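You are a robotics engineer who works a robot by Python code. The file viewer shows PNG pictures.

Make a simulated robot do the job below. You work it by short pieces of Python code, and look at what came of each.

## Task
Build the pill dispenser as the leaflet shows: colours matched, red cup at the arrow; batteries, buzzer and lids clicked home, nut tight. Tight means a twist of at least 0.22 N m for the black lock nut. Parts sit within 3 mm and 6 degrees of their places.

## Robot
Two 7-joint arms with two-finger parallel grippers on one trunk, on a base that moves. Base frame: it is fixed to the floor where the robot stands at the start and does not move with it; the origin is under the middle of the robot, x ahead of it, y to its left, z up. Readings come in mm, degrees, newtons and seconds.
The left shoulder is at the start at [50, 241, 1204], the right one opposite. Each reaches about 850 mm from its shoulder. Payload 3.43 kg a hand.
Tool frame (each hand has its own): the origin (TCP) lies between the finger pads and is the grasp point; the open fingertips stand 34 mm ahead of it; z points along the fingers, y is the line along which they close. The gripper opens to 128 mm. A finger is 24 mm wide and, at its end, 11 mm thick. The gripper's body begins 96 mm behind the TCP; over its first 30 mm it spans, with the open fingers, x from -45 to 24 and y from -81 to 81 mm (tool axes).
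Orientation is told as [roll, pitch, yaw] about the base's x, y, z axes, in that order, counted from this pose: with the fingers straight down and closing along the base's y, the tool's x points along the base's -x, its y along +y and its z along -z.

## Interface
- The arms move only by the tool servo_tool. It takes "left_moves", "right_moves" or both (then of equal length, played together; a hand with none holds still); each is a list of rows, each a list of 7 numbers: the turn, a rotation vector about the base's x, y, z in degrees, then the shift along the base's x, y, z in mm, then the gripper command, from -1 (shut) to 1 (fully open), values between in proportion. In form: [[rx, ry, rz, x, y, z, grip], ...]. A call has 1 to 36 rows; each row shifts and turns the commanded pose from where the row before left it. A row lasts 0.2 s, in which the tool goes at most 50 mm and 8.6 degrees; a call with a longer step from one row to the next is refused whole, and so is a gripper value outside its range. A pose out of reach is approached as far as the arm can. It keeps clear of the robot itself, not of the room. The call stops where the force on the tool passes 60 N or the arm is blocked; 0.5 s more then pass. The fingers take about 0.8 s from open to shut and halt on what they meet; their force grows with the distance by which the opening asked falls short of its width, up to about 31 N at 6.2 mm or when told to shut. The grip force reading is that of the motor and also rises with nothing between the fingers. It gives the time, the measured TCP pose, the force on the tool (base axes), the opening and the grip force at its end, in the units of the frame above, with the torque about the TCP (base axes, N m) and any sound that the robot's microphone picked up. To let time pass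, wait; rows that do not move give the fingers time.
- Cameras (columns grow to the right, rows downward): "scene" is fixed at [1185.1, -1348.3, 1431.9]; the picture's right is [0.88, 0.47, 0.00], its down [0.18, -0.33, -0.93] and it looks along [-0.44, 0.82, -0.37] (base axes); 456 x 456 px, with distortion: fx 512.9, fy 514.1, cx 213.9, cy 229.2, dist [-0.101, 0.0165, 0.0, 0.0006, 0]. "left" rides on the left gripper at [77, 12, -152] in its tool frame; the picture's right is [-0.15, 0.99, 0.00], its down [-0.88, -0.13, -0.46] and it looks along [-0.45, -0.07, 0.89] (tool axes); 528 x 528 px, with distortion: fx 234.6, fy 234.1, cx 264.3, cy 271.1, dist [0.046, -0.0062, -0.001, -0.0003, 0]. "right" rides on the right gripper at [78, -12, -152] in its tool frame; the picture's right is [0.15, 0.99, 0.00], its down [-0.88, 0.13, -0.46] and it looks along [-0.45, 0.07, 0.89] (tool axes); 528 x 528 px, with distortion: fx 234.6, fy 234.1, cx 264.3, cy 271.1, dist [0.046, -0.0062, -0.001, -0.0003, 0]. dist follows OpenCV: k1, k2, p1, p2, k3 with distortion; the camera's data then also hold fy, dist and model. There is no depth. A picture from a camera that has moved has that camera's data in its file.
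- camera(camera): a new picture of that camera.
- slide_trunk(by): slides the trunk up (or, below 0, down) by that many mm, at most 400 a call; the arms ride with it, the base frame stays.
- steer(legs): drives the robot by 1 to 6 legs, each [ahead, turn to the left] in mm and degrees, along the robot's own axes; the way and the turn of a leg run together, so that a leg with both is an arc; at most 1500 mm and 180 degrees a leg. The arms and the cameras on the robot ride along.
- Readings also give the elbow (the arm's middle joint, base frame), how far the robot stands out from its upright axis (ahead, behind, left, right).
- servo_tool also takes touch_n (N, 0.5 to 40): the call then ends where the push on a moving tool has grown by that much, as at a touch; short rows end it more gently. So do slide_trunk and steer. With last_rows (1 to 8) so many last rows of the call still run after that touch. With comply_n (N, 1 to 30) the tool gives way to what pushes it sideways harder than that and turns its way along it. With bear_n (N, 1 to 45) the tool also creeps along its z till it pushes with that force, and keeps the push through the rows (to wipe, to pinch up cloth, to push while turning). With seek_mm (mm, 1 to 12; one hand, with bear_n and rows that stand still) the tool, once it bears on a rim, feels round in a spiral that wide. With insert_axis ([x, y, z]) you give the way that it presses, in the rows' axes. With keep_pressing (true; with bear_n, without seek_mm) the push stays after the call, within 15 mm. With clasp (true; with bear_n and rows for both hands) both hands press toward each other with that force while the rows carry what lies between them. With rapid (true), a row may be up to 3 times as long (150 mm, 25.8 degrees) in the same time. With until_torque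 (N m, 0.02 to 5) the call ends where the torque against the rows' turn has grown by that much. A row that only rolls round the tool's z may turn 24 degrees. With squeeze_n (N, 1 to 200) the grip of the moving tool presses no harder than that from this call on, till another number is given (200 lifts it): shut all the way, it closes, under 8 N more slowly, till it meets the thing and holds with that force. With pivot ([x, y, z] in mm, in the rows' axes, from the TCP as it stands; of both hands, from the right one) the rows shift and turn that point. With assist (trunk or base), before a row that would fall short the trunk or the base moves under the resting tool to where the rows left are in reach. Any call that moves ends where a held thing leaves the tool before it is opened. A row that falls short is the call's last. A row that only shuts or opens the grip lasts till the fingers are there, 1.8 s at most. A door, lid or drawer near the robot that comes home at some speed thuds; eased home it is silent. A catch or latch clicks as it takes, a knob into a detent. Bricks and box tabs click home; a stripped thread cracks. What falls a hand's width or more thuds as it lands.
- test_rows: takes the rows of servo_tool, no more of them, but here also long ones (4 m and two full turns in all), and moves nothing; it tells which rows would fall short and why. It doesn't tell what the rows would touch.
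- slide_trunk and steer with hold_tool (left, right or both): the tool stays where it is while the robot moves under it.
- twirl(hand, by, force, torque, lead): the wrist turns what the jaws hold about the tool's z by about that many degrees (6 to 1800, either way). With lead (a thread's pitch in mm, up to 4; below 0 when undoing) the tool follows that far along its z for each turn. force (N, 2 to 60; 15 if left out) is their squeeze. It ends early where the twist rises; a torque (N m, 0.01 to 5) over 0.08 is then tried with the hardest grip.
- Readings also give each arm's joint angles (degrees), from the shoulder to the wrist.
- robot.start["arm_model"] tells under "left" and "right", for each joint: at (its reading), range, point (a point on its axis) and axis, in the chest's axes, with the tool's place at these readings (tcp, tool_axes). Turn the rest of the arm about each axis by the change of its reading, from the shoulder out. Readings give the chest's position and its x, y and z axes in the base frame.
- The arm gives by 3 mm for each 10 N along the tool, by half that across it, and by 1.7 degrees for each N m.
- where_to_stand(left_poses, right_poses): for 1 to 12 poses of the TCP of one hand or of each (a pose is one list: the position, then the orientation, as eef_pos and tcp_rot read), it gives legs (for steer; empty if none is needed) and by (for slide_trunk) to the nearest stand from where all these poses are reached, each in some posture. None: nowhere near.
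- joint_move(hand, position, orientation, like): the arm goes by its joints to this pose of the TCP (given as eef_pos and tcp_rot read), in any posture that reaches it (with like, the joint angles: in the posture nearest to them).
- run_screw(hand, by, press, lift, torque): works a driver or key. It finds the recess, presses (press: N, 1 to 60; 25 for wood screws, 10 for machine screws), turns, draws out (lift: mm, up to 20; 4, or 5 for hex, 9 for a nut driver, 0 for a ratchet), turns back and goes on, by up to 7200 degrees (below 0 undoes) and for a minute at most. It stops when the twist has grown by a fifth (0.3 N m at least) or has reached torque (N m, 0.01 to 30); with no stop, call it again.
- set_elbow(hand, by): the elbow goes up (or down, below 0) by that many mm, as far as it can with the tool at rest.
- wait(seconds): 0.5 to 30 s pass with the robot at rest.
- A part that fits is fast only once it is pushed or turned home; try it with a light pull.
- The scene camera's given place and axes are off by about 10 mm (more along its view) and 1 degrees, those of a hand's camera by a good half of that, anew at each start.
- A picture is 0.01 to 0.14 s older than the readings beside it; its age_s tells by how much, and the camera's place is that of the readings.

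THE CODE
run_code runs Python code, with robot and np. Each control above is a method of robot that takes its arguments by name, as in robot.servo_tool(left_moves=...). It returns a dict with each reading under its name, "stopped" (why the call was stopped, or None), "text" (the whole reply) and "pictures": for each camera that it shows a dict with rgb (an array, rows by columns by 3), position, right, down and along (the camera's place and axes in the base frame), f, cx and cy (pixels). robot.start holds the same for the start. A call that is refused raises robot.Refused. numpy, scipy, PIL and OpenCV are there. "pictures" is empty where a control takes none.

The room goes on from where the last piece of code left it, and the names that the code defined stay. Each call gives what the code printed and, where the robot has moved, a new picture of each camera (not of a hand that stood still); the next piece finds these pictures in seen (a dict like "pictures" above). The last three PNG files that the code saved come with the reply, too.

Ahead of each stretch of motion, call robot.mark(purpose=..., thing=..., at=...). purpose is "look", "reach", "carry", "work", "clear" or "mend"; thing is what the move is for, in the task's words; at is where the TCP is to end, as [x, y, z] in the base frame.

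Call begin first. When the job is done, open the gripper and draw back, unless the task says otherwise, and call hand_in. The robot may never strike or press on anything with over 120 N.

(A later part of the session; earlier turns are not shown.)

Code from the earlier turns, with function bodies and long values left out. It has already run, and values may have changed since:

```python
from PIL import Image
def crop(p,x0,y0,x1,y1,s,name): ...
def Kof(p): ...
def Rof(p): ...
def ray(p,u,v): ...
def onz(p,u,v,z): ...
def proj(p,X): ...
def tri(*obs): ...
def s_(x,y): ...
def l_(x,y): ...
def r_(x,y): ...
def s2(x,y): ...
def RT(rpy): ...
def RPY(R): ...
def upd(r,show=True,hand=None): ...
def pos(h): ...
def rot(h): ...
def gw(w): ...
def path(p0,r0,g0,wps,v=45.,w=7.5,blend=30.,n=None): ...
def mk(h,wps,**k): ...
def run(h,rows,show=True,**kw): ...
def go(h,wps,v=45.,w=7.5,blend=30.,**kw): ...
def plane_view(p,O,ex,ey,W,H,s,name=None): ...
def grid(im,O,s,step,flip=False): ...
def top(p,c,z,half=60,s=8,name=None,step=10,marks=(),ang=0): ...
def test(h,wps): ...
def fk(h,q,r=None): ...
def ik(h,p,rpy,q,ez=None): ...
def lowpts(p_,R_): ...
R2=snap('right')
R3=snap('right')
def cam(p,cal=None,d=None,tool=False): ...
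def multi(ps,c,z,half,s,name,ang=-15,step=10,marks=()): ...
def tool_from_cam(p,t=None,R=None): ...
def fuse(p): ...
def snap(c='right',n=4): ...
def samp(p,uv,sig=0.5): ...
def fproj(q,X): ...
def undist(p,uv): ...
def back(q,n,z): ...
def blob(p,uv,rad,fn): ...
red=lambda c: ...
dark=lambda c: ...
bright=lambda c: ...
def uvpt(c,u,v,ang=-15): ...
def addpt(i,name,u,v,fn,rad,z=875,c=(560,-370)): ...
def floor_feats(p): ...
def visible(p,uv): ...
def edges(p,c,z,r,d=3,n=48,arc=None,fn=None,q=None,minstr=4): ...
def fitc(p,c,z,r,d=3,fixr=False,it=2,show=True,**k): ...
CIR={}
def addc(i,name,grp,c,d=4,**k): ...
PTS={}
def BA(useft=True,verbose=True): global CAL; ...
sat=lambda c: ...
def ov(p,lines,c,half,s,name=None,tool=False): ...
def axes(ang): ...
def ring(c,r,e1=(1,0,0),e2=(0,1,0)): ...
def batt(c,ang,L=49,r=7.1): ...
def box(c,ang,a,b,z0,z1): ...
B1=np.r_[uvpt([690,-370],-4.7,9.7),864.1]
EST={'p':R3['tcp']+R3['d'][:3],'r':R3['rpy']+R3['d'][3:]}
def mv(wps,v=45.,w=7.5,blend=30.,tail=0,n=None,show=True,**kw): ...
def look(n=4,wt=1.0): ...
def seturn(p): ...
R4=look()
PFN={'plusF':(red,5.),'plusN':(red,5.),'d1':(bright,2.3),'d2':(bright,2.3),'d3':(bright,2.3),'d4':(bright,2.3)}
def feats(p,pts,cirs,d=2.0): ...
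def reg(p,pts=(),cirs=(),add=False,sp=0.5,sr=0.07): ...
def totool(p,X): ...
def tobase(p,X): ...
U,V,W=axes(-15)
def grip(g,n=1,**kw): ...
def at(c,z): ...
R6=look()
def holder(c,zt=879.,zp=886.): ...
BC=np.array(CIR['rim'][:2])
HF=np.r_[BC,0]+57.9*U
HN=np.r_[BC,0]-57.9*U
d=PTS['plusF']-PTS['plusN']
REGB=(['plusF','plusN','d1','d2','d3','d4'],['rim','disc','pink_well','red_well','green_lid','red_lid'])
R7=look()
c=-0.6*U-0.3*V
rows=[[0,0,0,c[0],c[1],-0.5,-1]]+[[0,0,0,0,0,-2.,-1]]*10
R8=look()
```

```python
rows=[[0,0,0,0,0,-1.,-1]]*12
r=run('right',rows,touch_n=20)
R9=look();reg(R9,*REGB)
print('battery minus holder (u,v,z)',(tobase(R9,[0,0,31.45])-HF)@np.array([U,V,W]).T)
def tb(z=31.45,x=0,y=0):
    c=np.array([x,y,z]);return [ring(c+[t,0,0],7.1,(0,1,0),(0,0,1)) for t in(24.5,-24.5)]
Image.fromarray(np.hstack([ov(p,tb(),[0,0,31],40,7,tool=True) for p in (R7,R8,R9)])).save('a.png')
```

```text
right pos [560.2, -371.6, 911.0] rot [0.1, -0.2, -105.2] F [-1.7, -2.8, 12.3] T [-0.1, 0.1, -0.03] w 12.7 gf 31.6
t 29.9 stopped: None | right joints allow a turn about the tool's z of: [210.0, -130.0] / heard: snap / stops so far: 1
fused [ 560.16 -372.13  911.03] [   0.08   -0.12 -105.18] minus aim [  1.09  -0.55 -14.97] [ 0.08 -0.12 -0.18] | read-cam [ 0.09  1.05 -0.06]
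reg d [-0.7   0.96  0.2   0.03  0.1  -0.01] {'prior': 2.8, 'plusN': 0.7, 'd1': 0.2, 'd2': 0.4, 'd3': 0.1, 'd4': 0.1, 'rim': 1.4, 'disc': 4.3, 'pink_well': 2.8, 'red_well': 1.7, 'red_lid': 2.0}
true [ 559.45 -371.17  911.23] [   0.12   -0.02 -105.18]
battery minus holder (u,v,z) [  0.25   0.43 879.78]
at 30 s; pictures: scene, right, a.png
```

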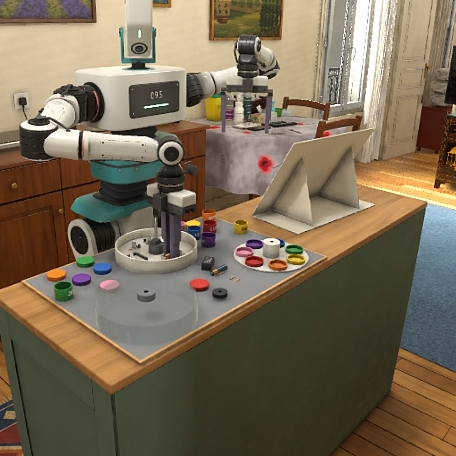

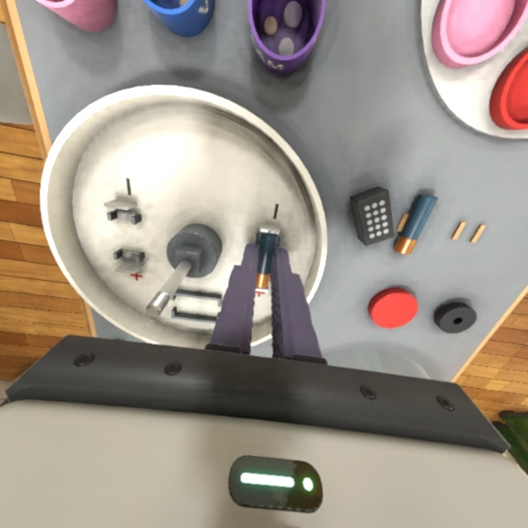

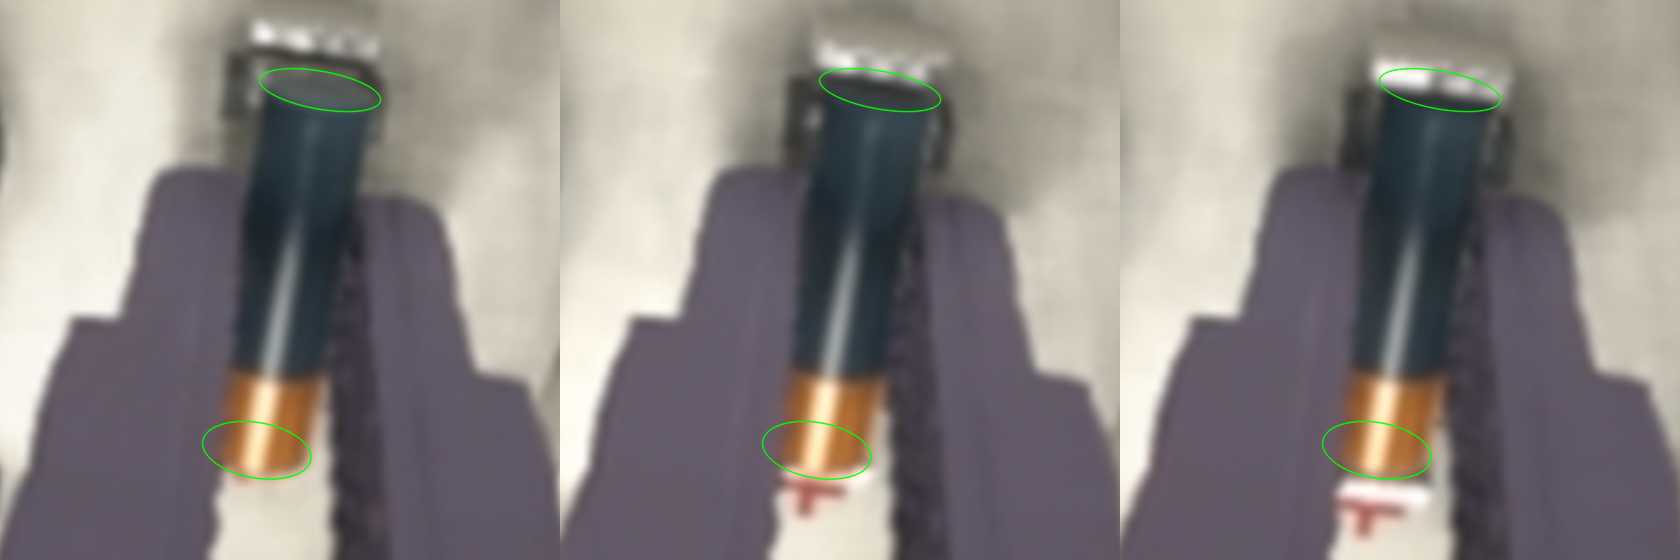

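```python
q=cam(R3,tool=True)
for u,v in ((459,485),(400,470),(345,488),(292,663),(222,662),(150,830),(65,1075),(747,531),(810,535),(855,570),(912,755),(980,772),(1080,1060)):
    o,d=ray(q,200+u/9-.5,190+v/9-.5);print((u,v),o+d*(11.5-o[0])/d[0])
for u,v in ((585,1027),(1005,1078)):
    o,d=ray(q,u/3-.5,v/3-.5);print((u,v),o+d*(11.5-o[0])/d[0])
bz=np.mean([PTS['d%d'%i] for i in(1,2,3,4)],0);dv=(PTS['d1']+PTS['d2']-PTS['d3']-PTS['d4']);bza=np.degrees(np.arctan2(dv[1],dv[0]))-90
ub,vb,_=axes(bza);print(bz,bza,'corner rel battery',(bz+12*ub-20*vb-B1)@np.array([U,V,W]).T)
ov(R9,batt(B1,-15)+box(bz,bza,24,40,857,877),B1+[-15,5,0],50,12,'a.png');
```

```text
(459, 485) [ 11.5  -13.78  34.26]
(400, 470) [ 11.5  -19.47  35.78]
(345, 488) [ 11.5  -23.92  29.12]
(292, 663) [ 11.5  -23.8   -7.96]
(222, 662) [ 11.5  -28.83  -9.52]
(150, 830) [ 11.5  -29.31 -34.78]
(65, 1075) [ 11.5  -28.78 -60.68]
(747, 531) [11.5  13.61 33.8 ]
(810, 535) [11.5  19.78 35.25]
(855, 570) [11.5  23.39 28.11]
(912, 755) [11.5  24.07 -8.09]
(980, 772) [11.5  29.23 -9.29]
(1080, 1060) [ 11.5   29.57 -46.14]
(585, 1027) [ 11.5  -28.62 -82.16]
(1005, 1078) [ 11.5   28.55 -81.82]
[ 650.67 -347.08  877.2 ] 14.64626984780054 corner rel battery [-19.23  -8.91  13.1 ]
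at 30 s; pictures: a.png
```

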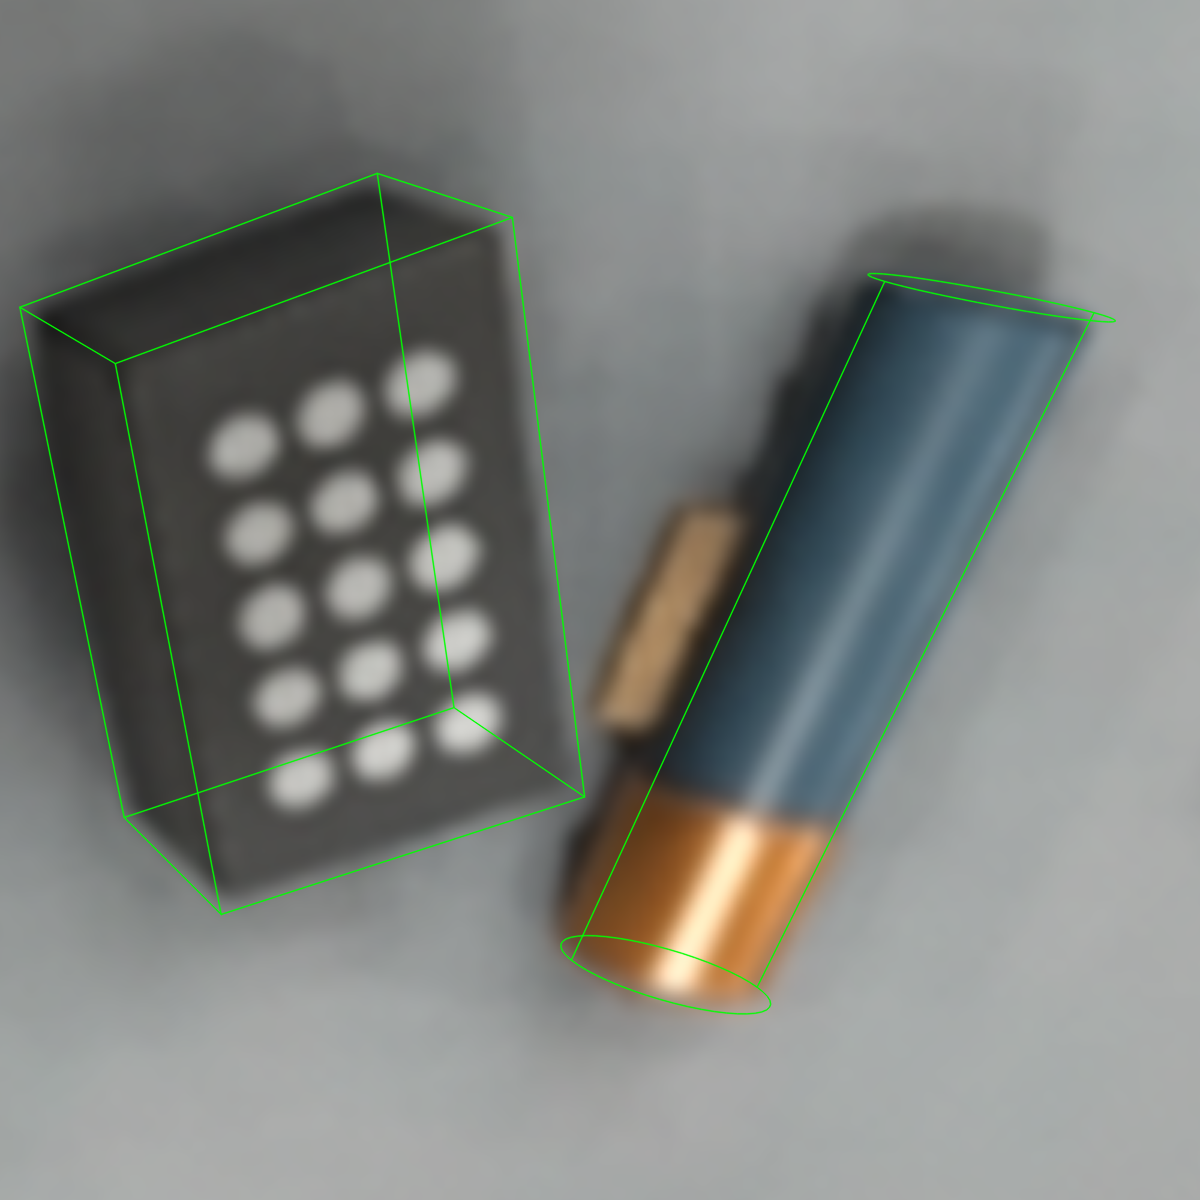

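```python
robot.mark(purpose='clear',thing='battery',at=at(HF,960).tolist())
run('right',[[0,0,0,0,0,5.,-1],[0.]*6+[gw(17.5)]])
EST['p']=np.array([559.6,-371.3,910.0]);EST['r']=np.array([0.08,-0.05,-105.15])
robot.mark(purpose='reach',thing='second battery',at=at(B1,895.6).tolist())
t=B1+0.8*U+2*V
mv([(at(HF,955),None,None),(at(t,955),[0,0,-105],None),(at(t,915),None,None)],v=35,blend=22,tail=2)
R10=look();reg(R10,['plusF','d1','d2','d3','d4'],['rim','disc','pink_well','red_well','orange_well'])
print(totool(R10,B1))
Image.fromarray(np.hstack([ov(R10,batt(B1,-15)+box(bz,bza,24,40,857,877),B1+[-15,5,0],50,8),ov(R10,batt(at(HF,879.8),-15),at(HF,879.8),50,8)])).save('a.png')
```

```text
right pos [559.8, -369.3, 909.7] rot [0.0, -0.2, -105.2] F [0.0, 0.3, -0.7] T [0.02, -0.05, 0.0] w 17.4 gf 0.0
t 30.8 stopped: None | right joints allow a turn about the tool's z of: [210.0, -130.0] / stops so far: 1
right pos [689.0, -357.4, 913.9] rot [0.0, -0.2, -105.2] F [-0.4, -0.4, 0.1] T [0.01, 0.0, 0.0] w 17.4 gf 0.0
t 33.0 stopped: None | right joints allow a turn about the tool's z of: [220.0, -110.0] / stops so far: 1
fused [ 688.81 -357.61  914.05] [  -0.     -0.1  -105.22] minus aim [-0.7   0.43 -0.95] [-0.   -0.1  -0.22] | read-cam [ 0.38  0.42 -0.31]
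reg d [-0.33  0.37  0.18  0.05  0.01  0.01] {'prior': 1.3, 'plusF': 3.7, 'd1': 0.3, 'd2': 0.3, 'rim': 2.1, 'disc': 1.2, 'pink_well': 1.7, 'red_well': 2.0, 'orange_well': 1.5}
true [ 688.48 -357.23  914.23] [   0.04   -0.09 -105.21]
[-2.46  0.43 50.14]
at 33 s; pictures: scene, right, a.png
```

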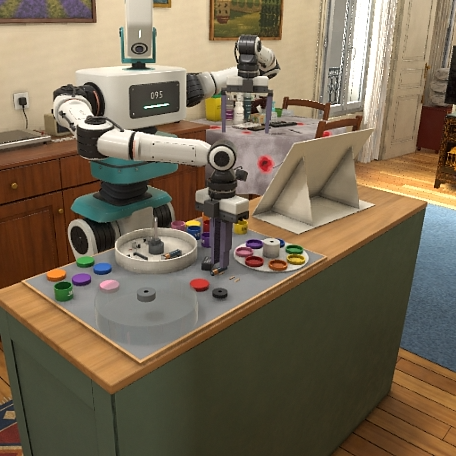

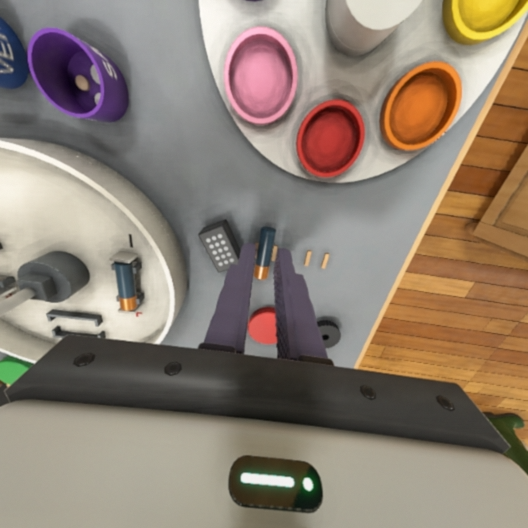

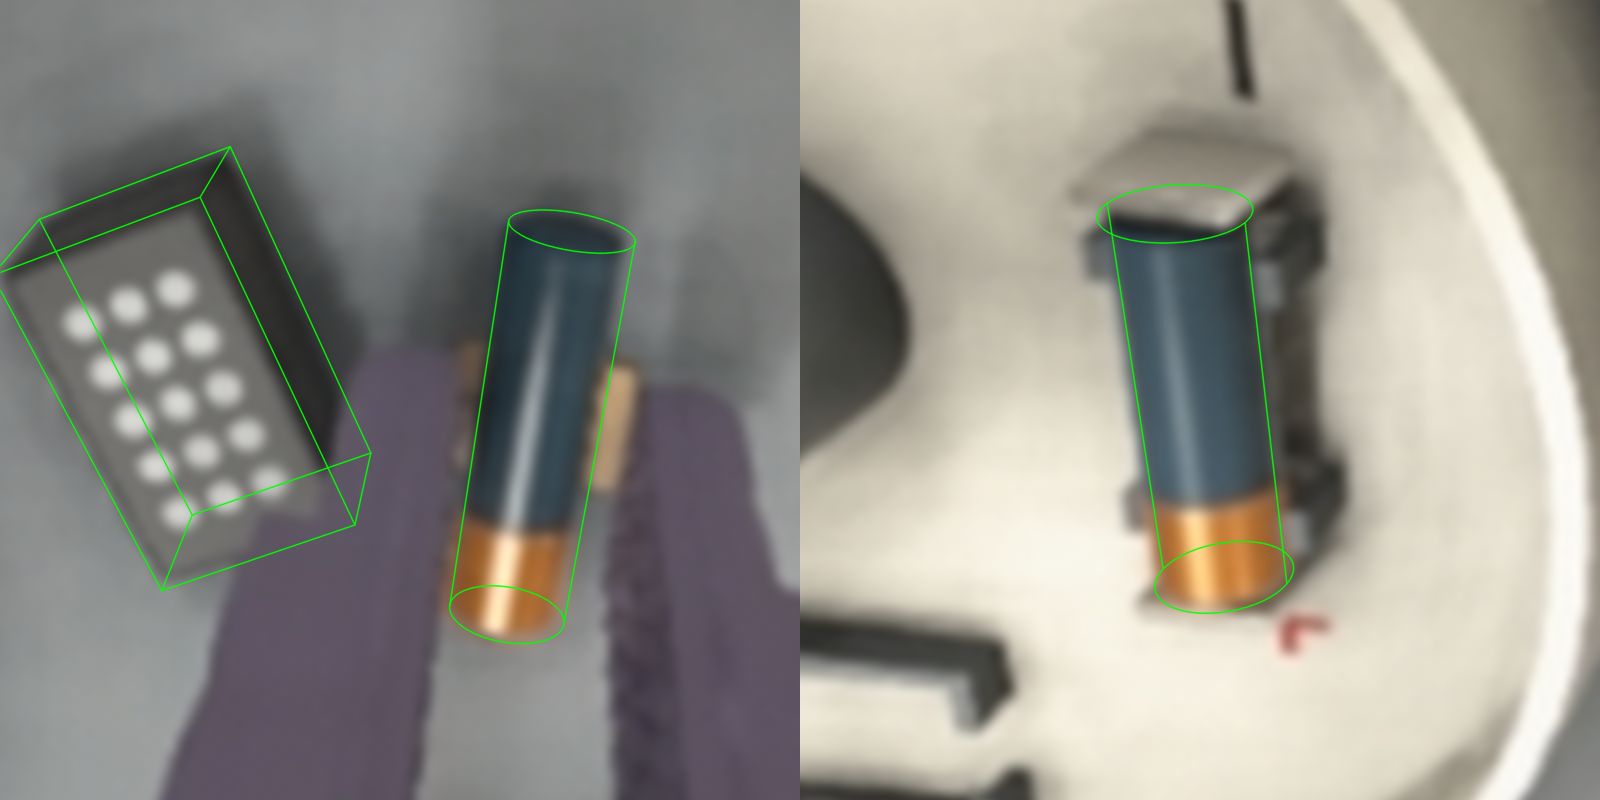

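```python
seturn(R10)
t=B1+0.5*U;t[2]=895.7
r=mv([(at(t+2*V,908),[0,0,-105.1],None),(at(t+1.2*V,900),None,None),(t,None,None)],v=5,blend=2,tail=2,touch_n=4)
R11=look();reg(R11,['d1','d2'],['rim','disc','pink_well','red_well','orange_well'])
print(totool(R11,B1))
if r['stopped'] is None and 30.9<totool(R11,B1)[2]<32.3:
    grip(-1);R11=look();reg(R11,['d1','d2'],['rim','disc','pink_well','red_well','orange_well']);print(totool(R11,B1))
ov(R11,tb(),[0,-10,31],50,10,'a.png',tool=True);
```

```text
right pos [689.6, -359.1, 913.0] rot [-0.4, 0.3, -105.3] F [0.7, -0.6, 0.3] T [-0.02, 0.03, 0.02] w 17.4 gf 0.0
t 34.2 stopped: stopped in row 4 (right hand): the force on the tool changed by as much as was asked; the commanded pose now lies on the row's line, as far along as the tool got | right joints allow a turn about the tool's z of: [230.0, -110.0] / stops so far: 1 / stopped in row 4 (right hand): the force on the tool changed by as much as was asked; the commanded pose now lies on the row's line, as far along as the tool got
fused [ 689.65 -359.54  913.06] [  -0.36    0.27 -105.23] minus aim [ 0.05 -0.44  0.06] [ 0.04 -0.03  0.07] | read-cam [-0.1   0.89 -0.12]
reg d [-0.12  0.97 -0.79 -0.02  0.03  0.06] {'prior': 2.7, 'd1': 0.4, 'd2': 0.2, 'rim': 1.1, 'disc': 0.8, 'pink_well': 2.0, 'red_well': 2.0, 'orange_well': 1.5}
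true [ 689.53 -358.57  912.27] [  -0.37    0.29 -105.18]
[-1.7  -0.64 48.17]
at 34 s; pictures: scene, a.png
```

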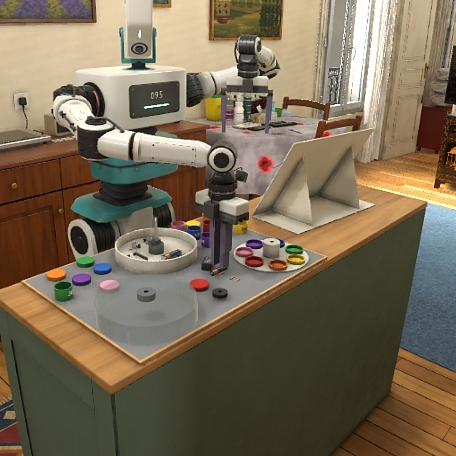

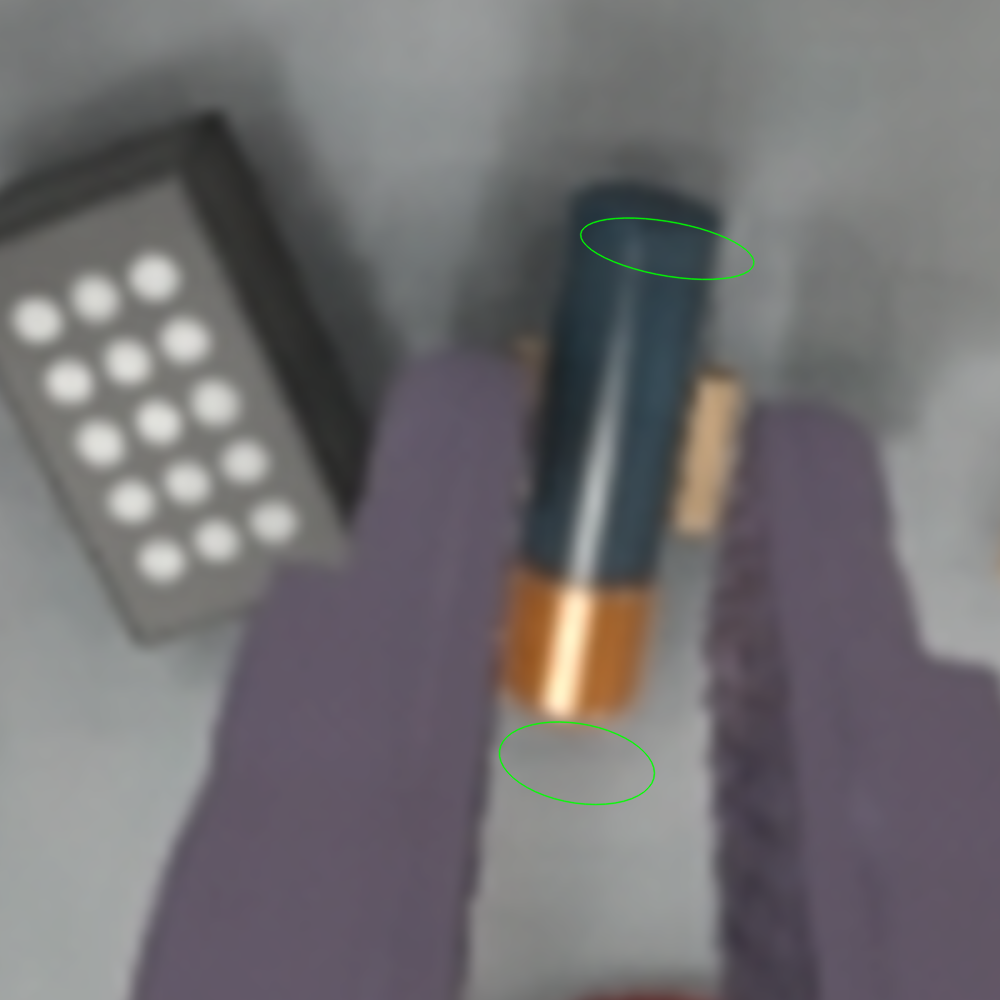

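```python
seturn(R11);EST['r']=np.array([-0.1,0.05,-105.15])
t=B1+0.5*U;t[2]=895.9
robot.mark(purpose='mend',thing='second battery',at=t.tolist())
r=mv([(at(t+8*V,913),[0,0,-105.1],None),(at(t+8*V,901),None,None),(at(t+5*V,897),None,None),(t,None,None)],v=5,blend=2,tail=2,touch_n=5)
R11=look();reg(R11,[],['rim','disc','pink_well','red_well','orange_well'])
print(totool(R11,B1))
ov(R11,tb(),[0,-10,31],50,10,'a.png',tool=True);
```

```text
right pos [689.7, -359.2, 896.2] rot [-0.3, 0.3, -104.7] F [0.3, -0.8, 0.4] T [0.03, -0.03, -0.02] w 17.4 gf 0.1
t 36.5 stopped: None | right joints allow a turn about the tool's z of: [230.0, -110.0] / stops so far: 1
fused [ 689.85 -359.42  895.67] [  -0.28    0.3  -104.7 ] minus aim [ 1.15  0.47 -0.23] [-0.28  0.3   0.4 ] | read-cam [-0.31  0.44  1.06]
reg d [-0.55  0.16  0.32 -0.01  0.04  0.03] {'prior': 1.5, 'rim': 1.3, 'disc': 1.0, 'pink_well': 1.9, 'red_well': 1.9, 'orange_well': 1.6}
true [ 689.31 -359.26  895.99] [  -0.3     0.34 -104.67]
[-0.92 -0.74 31.89]
at 36 s; pictures: scene, right, a.png
```

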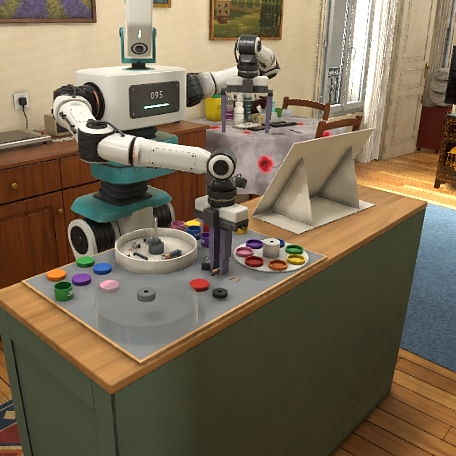

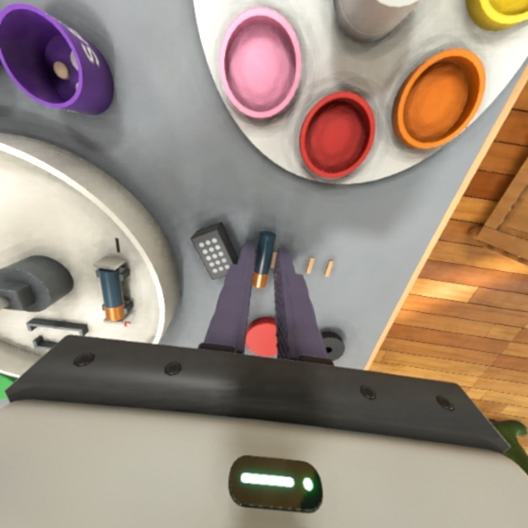

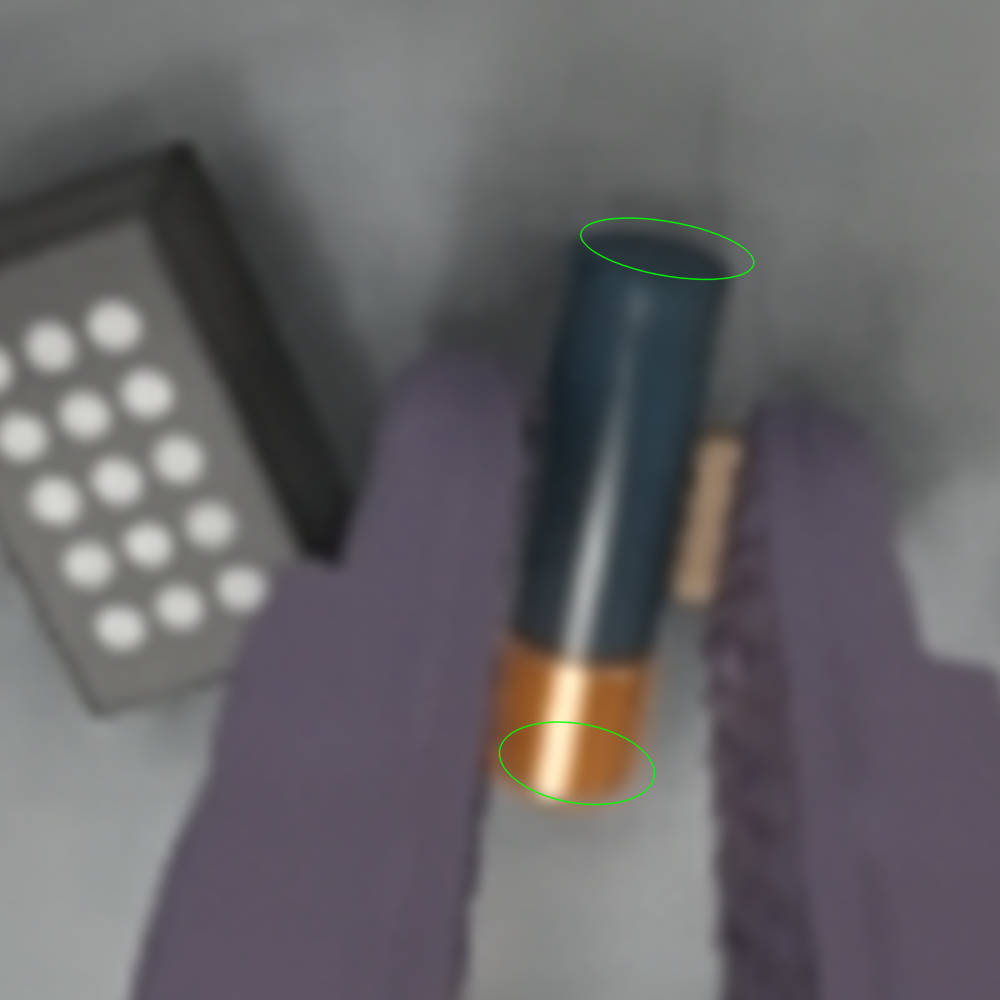

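```python
seturn(R11)
t=B1-0.3*U;t[2]=895.8
robot.mark(purpose='reach',thing='second battery',at=t.tolist())
rows=path(EST['p'],EST['r'],gw(17.5),[(t,[0,0,-105],None)],n=1)+[[0.]*6+[-1.]]
run('right',rows);EST['p']=t.copy();EST['r']=np.array([0,0,-105.])
R12=look();reg(R12,[],['rim','disc','pink_well','red_well','orange_well']);print(totool(R12,B1))
ov(R12,tb(),[0,-10,31],50,10,'a.png',tool=True);
# spindle height
print('spindle top',tri((cam(R6),504/3-.5,870/3-.5),(cam(R2),575/3-.5,461/3-.5),(cam(R9),153,310)))
```

```text
right pos [688.0, -359.4, 896.6] rot [0.0, -0.1, -105.3] F [1.1, -0.9, 0.6] T [-0.02, 0.02, 0.03] w 12.4 gf 31.3
t 37.4 stopped: None | right joints allow a turn about the tool's z of: [220.0, -110.0] / stops so far: 1
fused [ 688.19 -359.61  896.6 ] [   0.     -0.09 -105.24] minus aim [0.26 0.08 0.8 ] [ 0.   -0.09 -0.24] | read-cam [-0.38  0.42 -0.01]
reg d [-0.65 -0.36 -0.43 -0.03  0.03  0.04] {'prior': 1.9, 'rim': 1.0, 'disc': 1.0, 'pink_well': 1.7, 'red_well': 2.0, 'orange_well': 1.7}
true [ 687.55 -359.97  896.17] [  -0.03   -0.06 -105.19]
[ 0.45  0.61 32.07]
spindle top (array([ 503.67, -355.86,  963.85]), [0.4, 0.2, 0.2])
at 37 s; pictures: scene, right, a.png
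```

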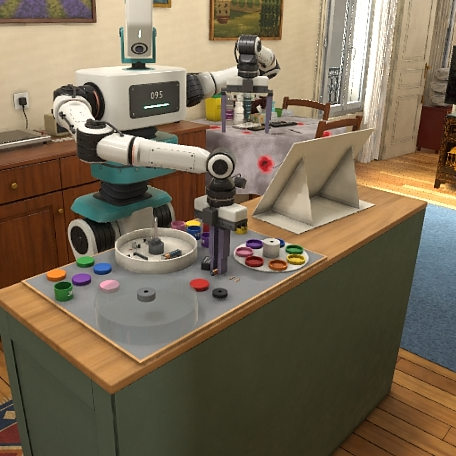

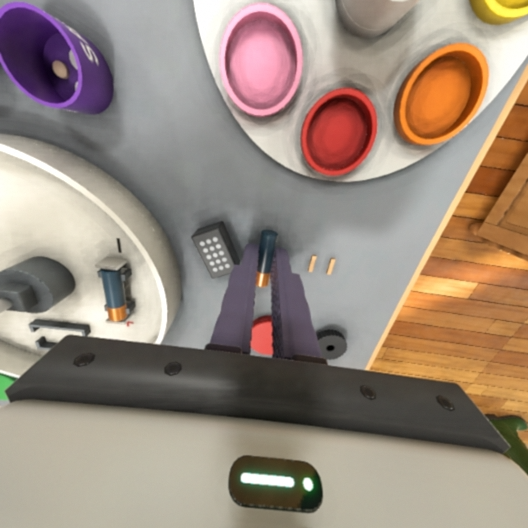

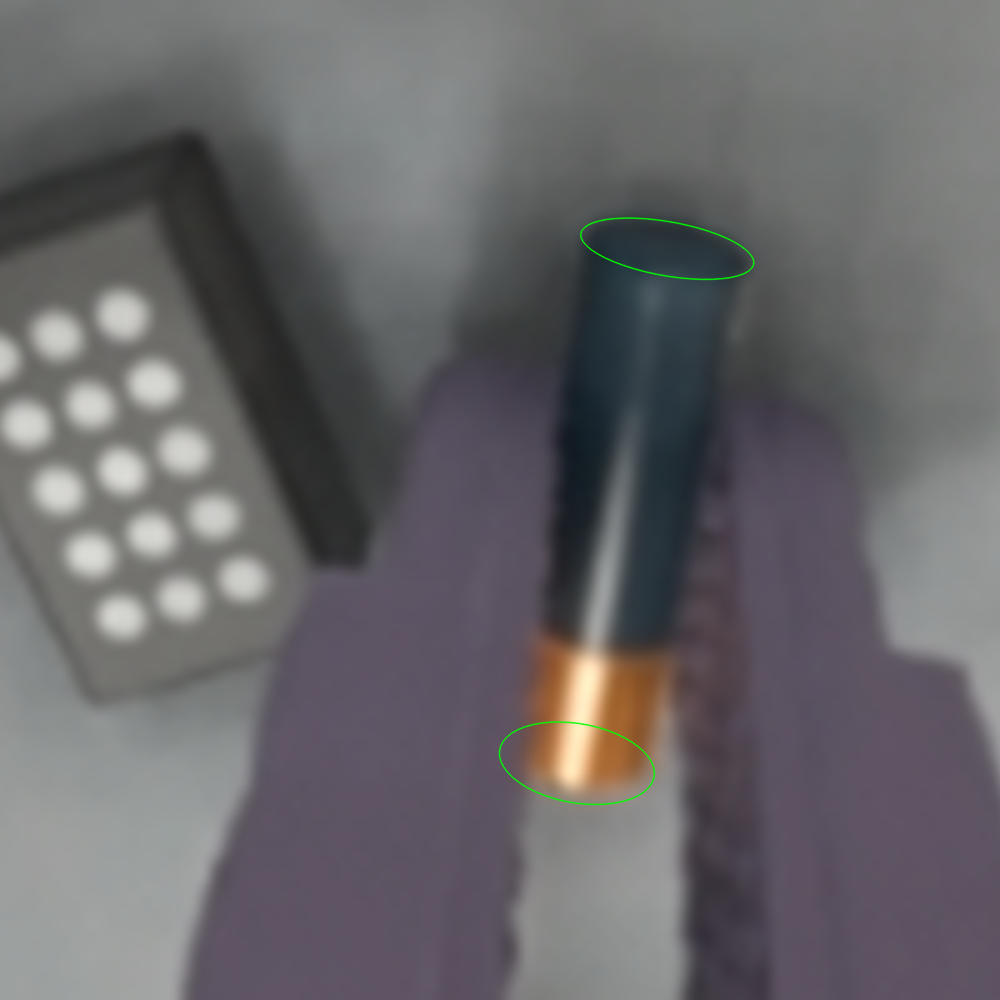

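```python
robot.mark(purpose='carry',thing='second battery',at=at(HN,912).tolist())
t=HN-0.4*V
mv([(at(EST['p'],950),None,None),(at(BC+70*U[:2],1022),None,None),(at(t,1022),[0,0,-104.9],None),(at(t,928),None,None)],v=38,blend=25,tail=2)
PFN['plusN']=(red,5.)
R13=look();reg(R13,[],['rim','red_lid','pink_lid','green_lid','blue_lid','yellow_lid'])
print('battery minus holder (u,v,z)',(tobase(R13,[0.4,0,32.07])-HN)@np.array([U,V,W]).T)
ov(R13,holder(HN)+batt(tobase(R13,[0.4,0,32.07]),R13['rpy'][2]+90),at(HN,885),50,12,'b.png');
```

```text
right pos [446.3, -341.9, 926.2] rot [0.0, -0.1, -105.3] F [-0.4, 0.5, -0.1] T [0.01, -0.01, 0.01] w 12.4 gf 31.1
t 40.5 stopped: None | right joints allow a turn about the tool's z of: [190.0, -150.0] / stops so far: 1
fused [ 446.85 -341.7   926.63] [   0.01   -0.1  -105.24] minus aim [-0.26  0.29 -1.37] [ 0.01 -0.1  -0.34] | read-cam [-1.11 -0.4  -0.85]
reg d [-0.54  0.99 -0.12  0.05  0.08  0.06] {'prior': 2.7, 'rim': 1.6, 'red_lid': 2.2}
true [ 446.31 -340.71  926.5 ] [   0.06   -0.03 -105.18]
battery minus holder (u,v,z) [ -1.14   0.99 894.43]
at 41 s; pictures: scene, right, b.png
```

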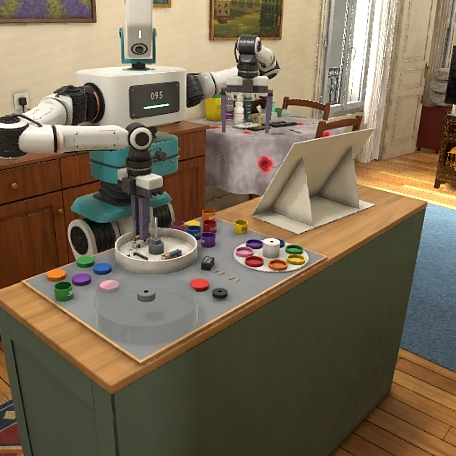

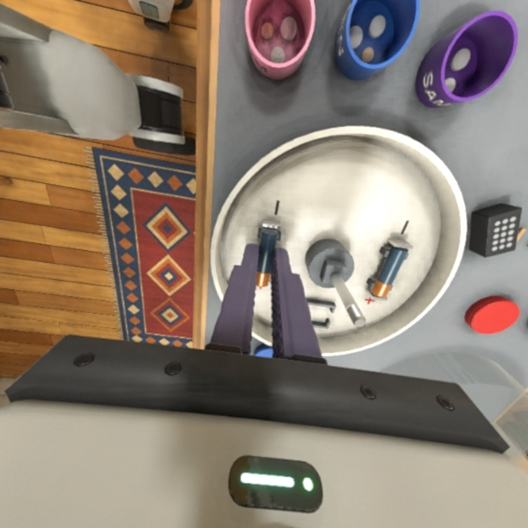

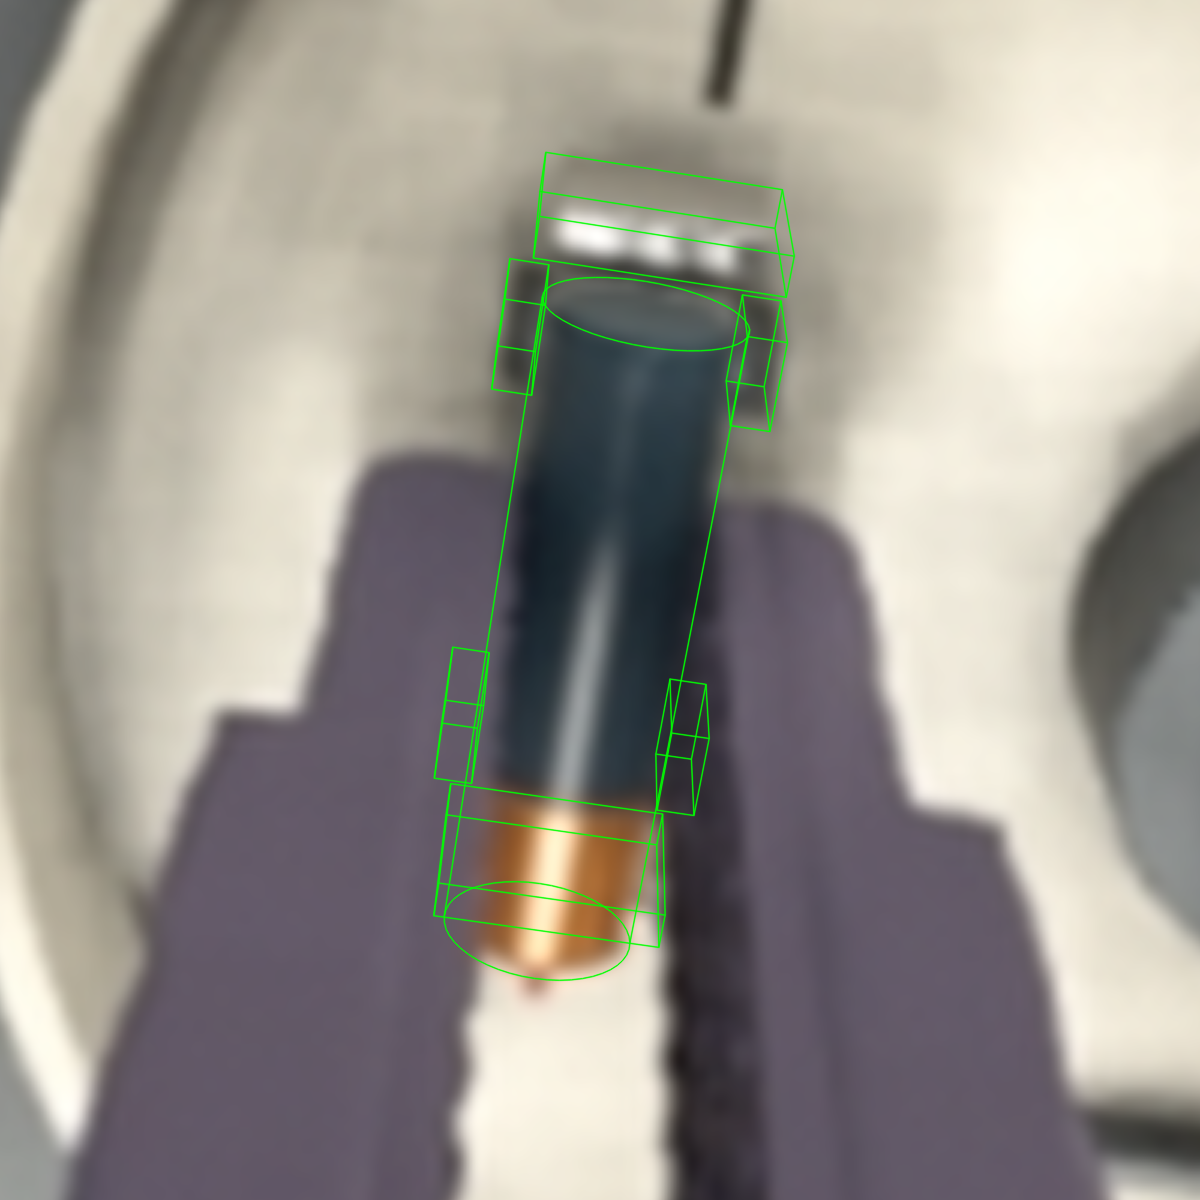

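```python
robot.mark(purpose='work',thing='second battery',at=at(HN,912).tolist())
c=0.8*U-0.8*V
rows=[[0,0,0.15,c[0],c[1],0,-1],[0,0,0,0,0,-0.5,-1]]+[[0,0,0,0,0,-2.,-1]]*8
r=run('right',rows,touch_n=4)
R14=look();reg(R14,[],['rim','red_lid'])
e=(tobase(R14,[0.4,0,32.07])-HN)@np.array([U,V,W]).T;print('battery minus holder (u,v,z)',e)
if e[2]<886.5:
    r=run('right',[[0,0,0,0,0,-1.5,-1]]*8,touch_n=20)
    R14=look();reg(R14,[],['rim','red_lid'])
    e=(tobase(R14,[0.4,0,32.07])-HN)@np.array([U,V,W]).T;print('battery minus holder (u,v,z)',e)
ov(R14,tb(32.07,.4),[0,0,31],40,10,'a.png',tool=True);
```

```text
right pos [447.5, -341.8, 915.2] rot [0.0, -0.1, -105.3] F [-1.0, 0.0, -1.1] T [0.04, 0.02, 0.02] w 12.4 gf 31.0
t 42.8 stopped: stopped in row 9 (right hand): the force on the tool changed by as much as was asked; the commanded pose now lies on the row's line, as far along as the tool got | right joints allow a turn about the tool's z of: [190.0, -140.0] / stops so far: 1 / stopped in row 9 (right hand): the force on the tool changed by as much as was asked; the commanded pose now lies on the row's line, as far along as the tool got
fused [ 447.4  -342.19  915.75] [  -0.03   -0.05 -105.23] minus aim [  0.28  -0.2  -12.25] [-0.03 -0.05 -0.33] | read-cam [ 0.21  0.79 -1.1 ]
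reg d [0.25 0.36 0.75 0.01 0.02 0.06] {'prior': 1.9, 'rim': 1.9, 'red_lid': 2.3}
true [ 447.64 -341.83  916.5 ] [  -0.01   -0.03 -105.18]
battery minus holder (u,v,z) [  0.45   0.27 884.43]
right pos [447.5, -342.3, 911.9] rot [0.1, -0.1, -105.1] F [-3.9, -0.1, 16.1] T [0.02, 0.09, -0.01] w 12.4 gf 31.2
t 44.8 stopped: None | right joints allow a turn about the tool's z of: [190.0, -150.0] / heard: snap / stops so far: 1
fused [ 447.41 -343.08  912.02] [   0.04   -0.1  -105.1 ] minus aim [  0.3   -1.09 -15.98] [ 0.04 -0.1  -0.2 ] | read-cam [ 0.18  1.56 -0.23]
reg d [0.   1.13 0.09 0.05 0.05 0.05] {'prior': 2.5, 'rim': 1.4, 'red_lid': 2.4}
true [ 447.41 -341.96  912.11] [   0.09   -0.05 -105.05]
battery minus holder (u,v,z) [  0.27   0.07 880.04]
at 45 s; pictures: scene, right, a.png
```

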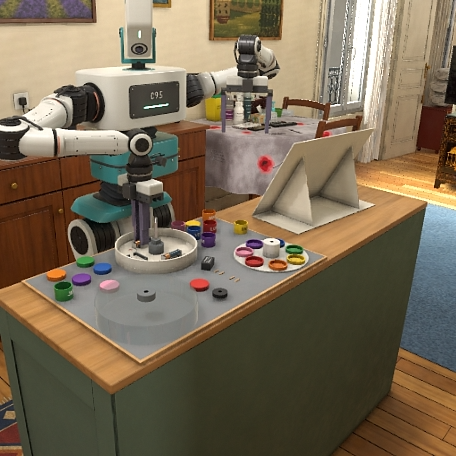

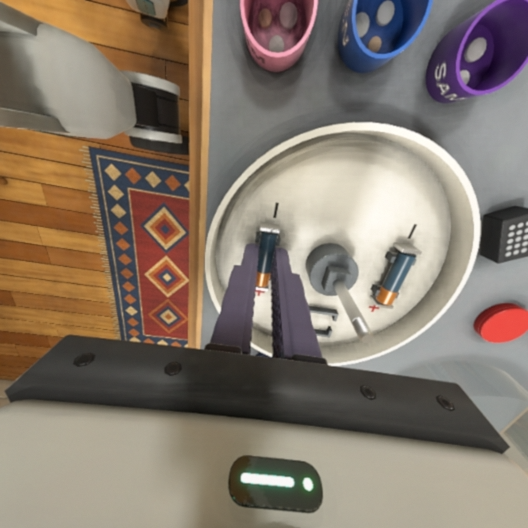

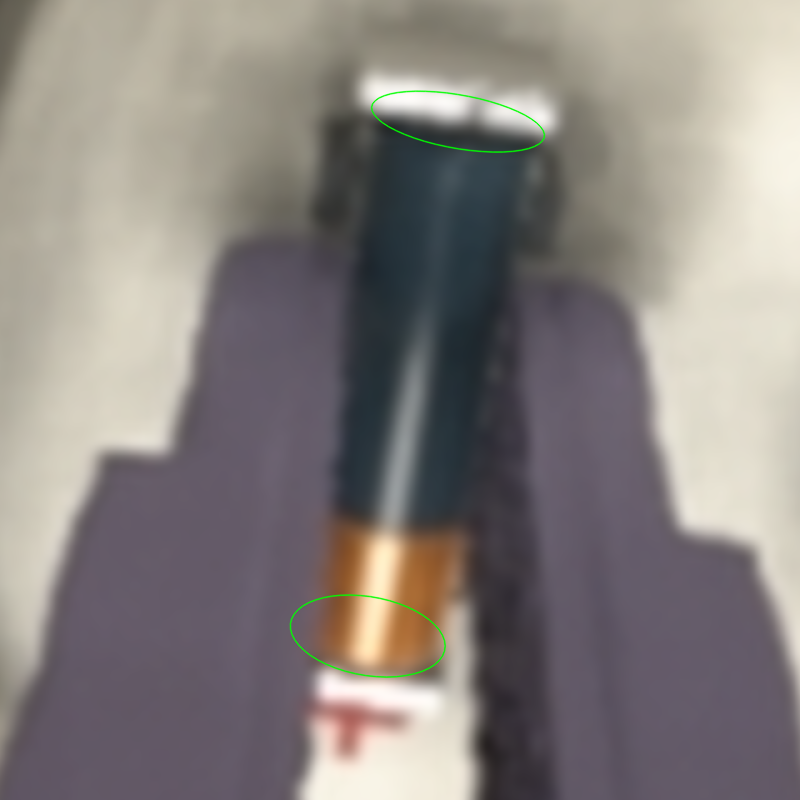

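```python
BK=np.r_[BC,0]-62*V
def bracket(c,zt=877.,a=20.6,b=12.6,t=3.):
    L=[]
    for sv in(-1,1):
        L+=box(c+V*sv*(b+t/2),-15,2*(a+t),t,869,zt)
        for su in(-1,1): L+=box(c+U*su*(a+t/2)+V*sv*(b-3.5),-15,t,7,869,zt)
    return L
multi([R2,R3,R6,R4],BK,877,36,10,'a.png',step=10)
Image.fromarray(np.vstack([np.hstack([ov(p,bracket(BK),at(BK,873),36,10) for p in pp]) for pp in((R2,R3),(R6,R13))])).save('b.png')
```

```text
at 45 s; pictures: a.png, b.png
```

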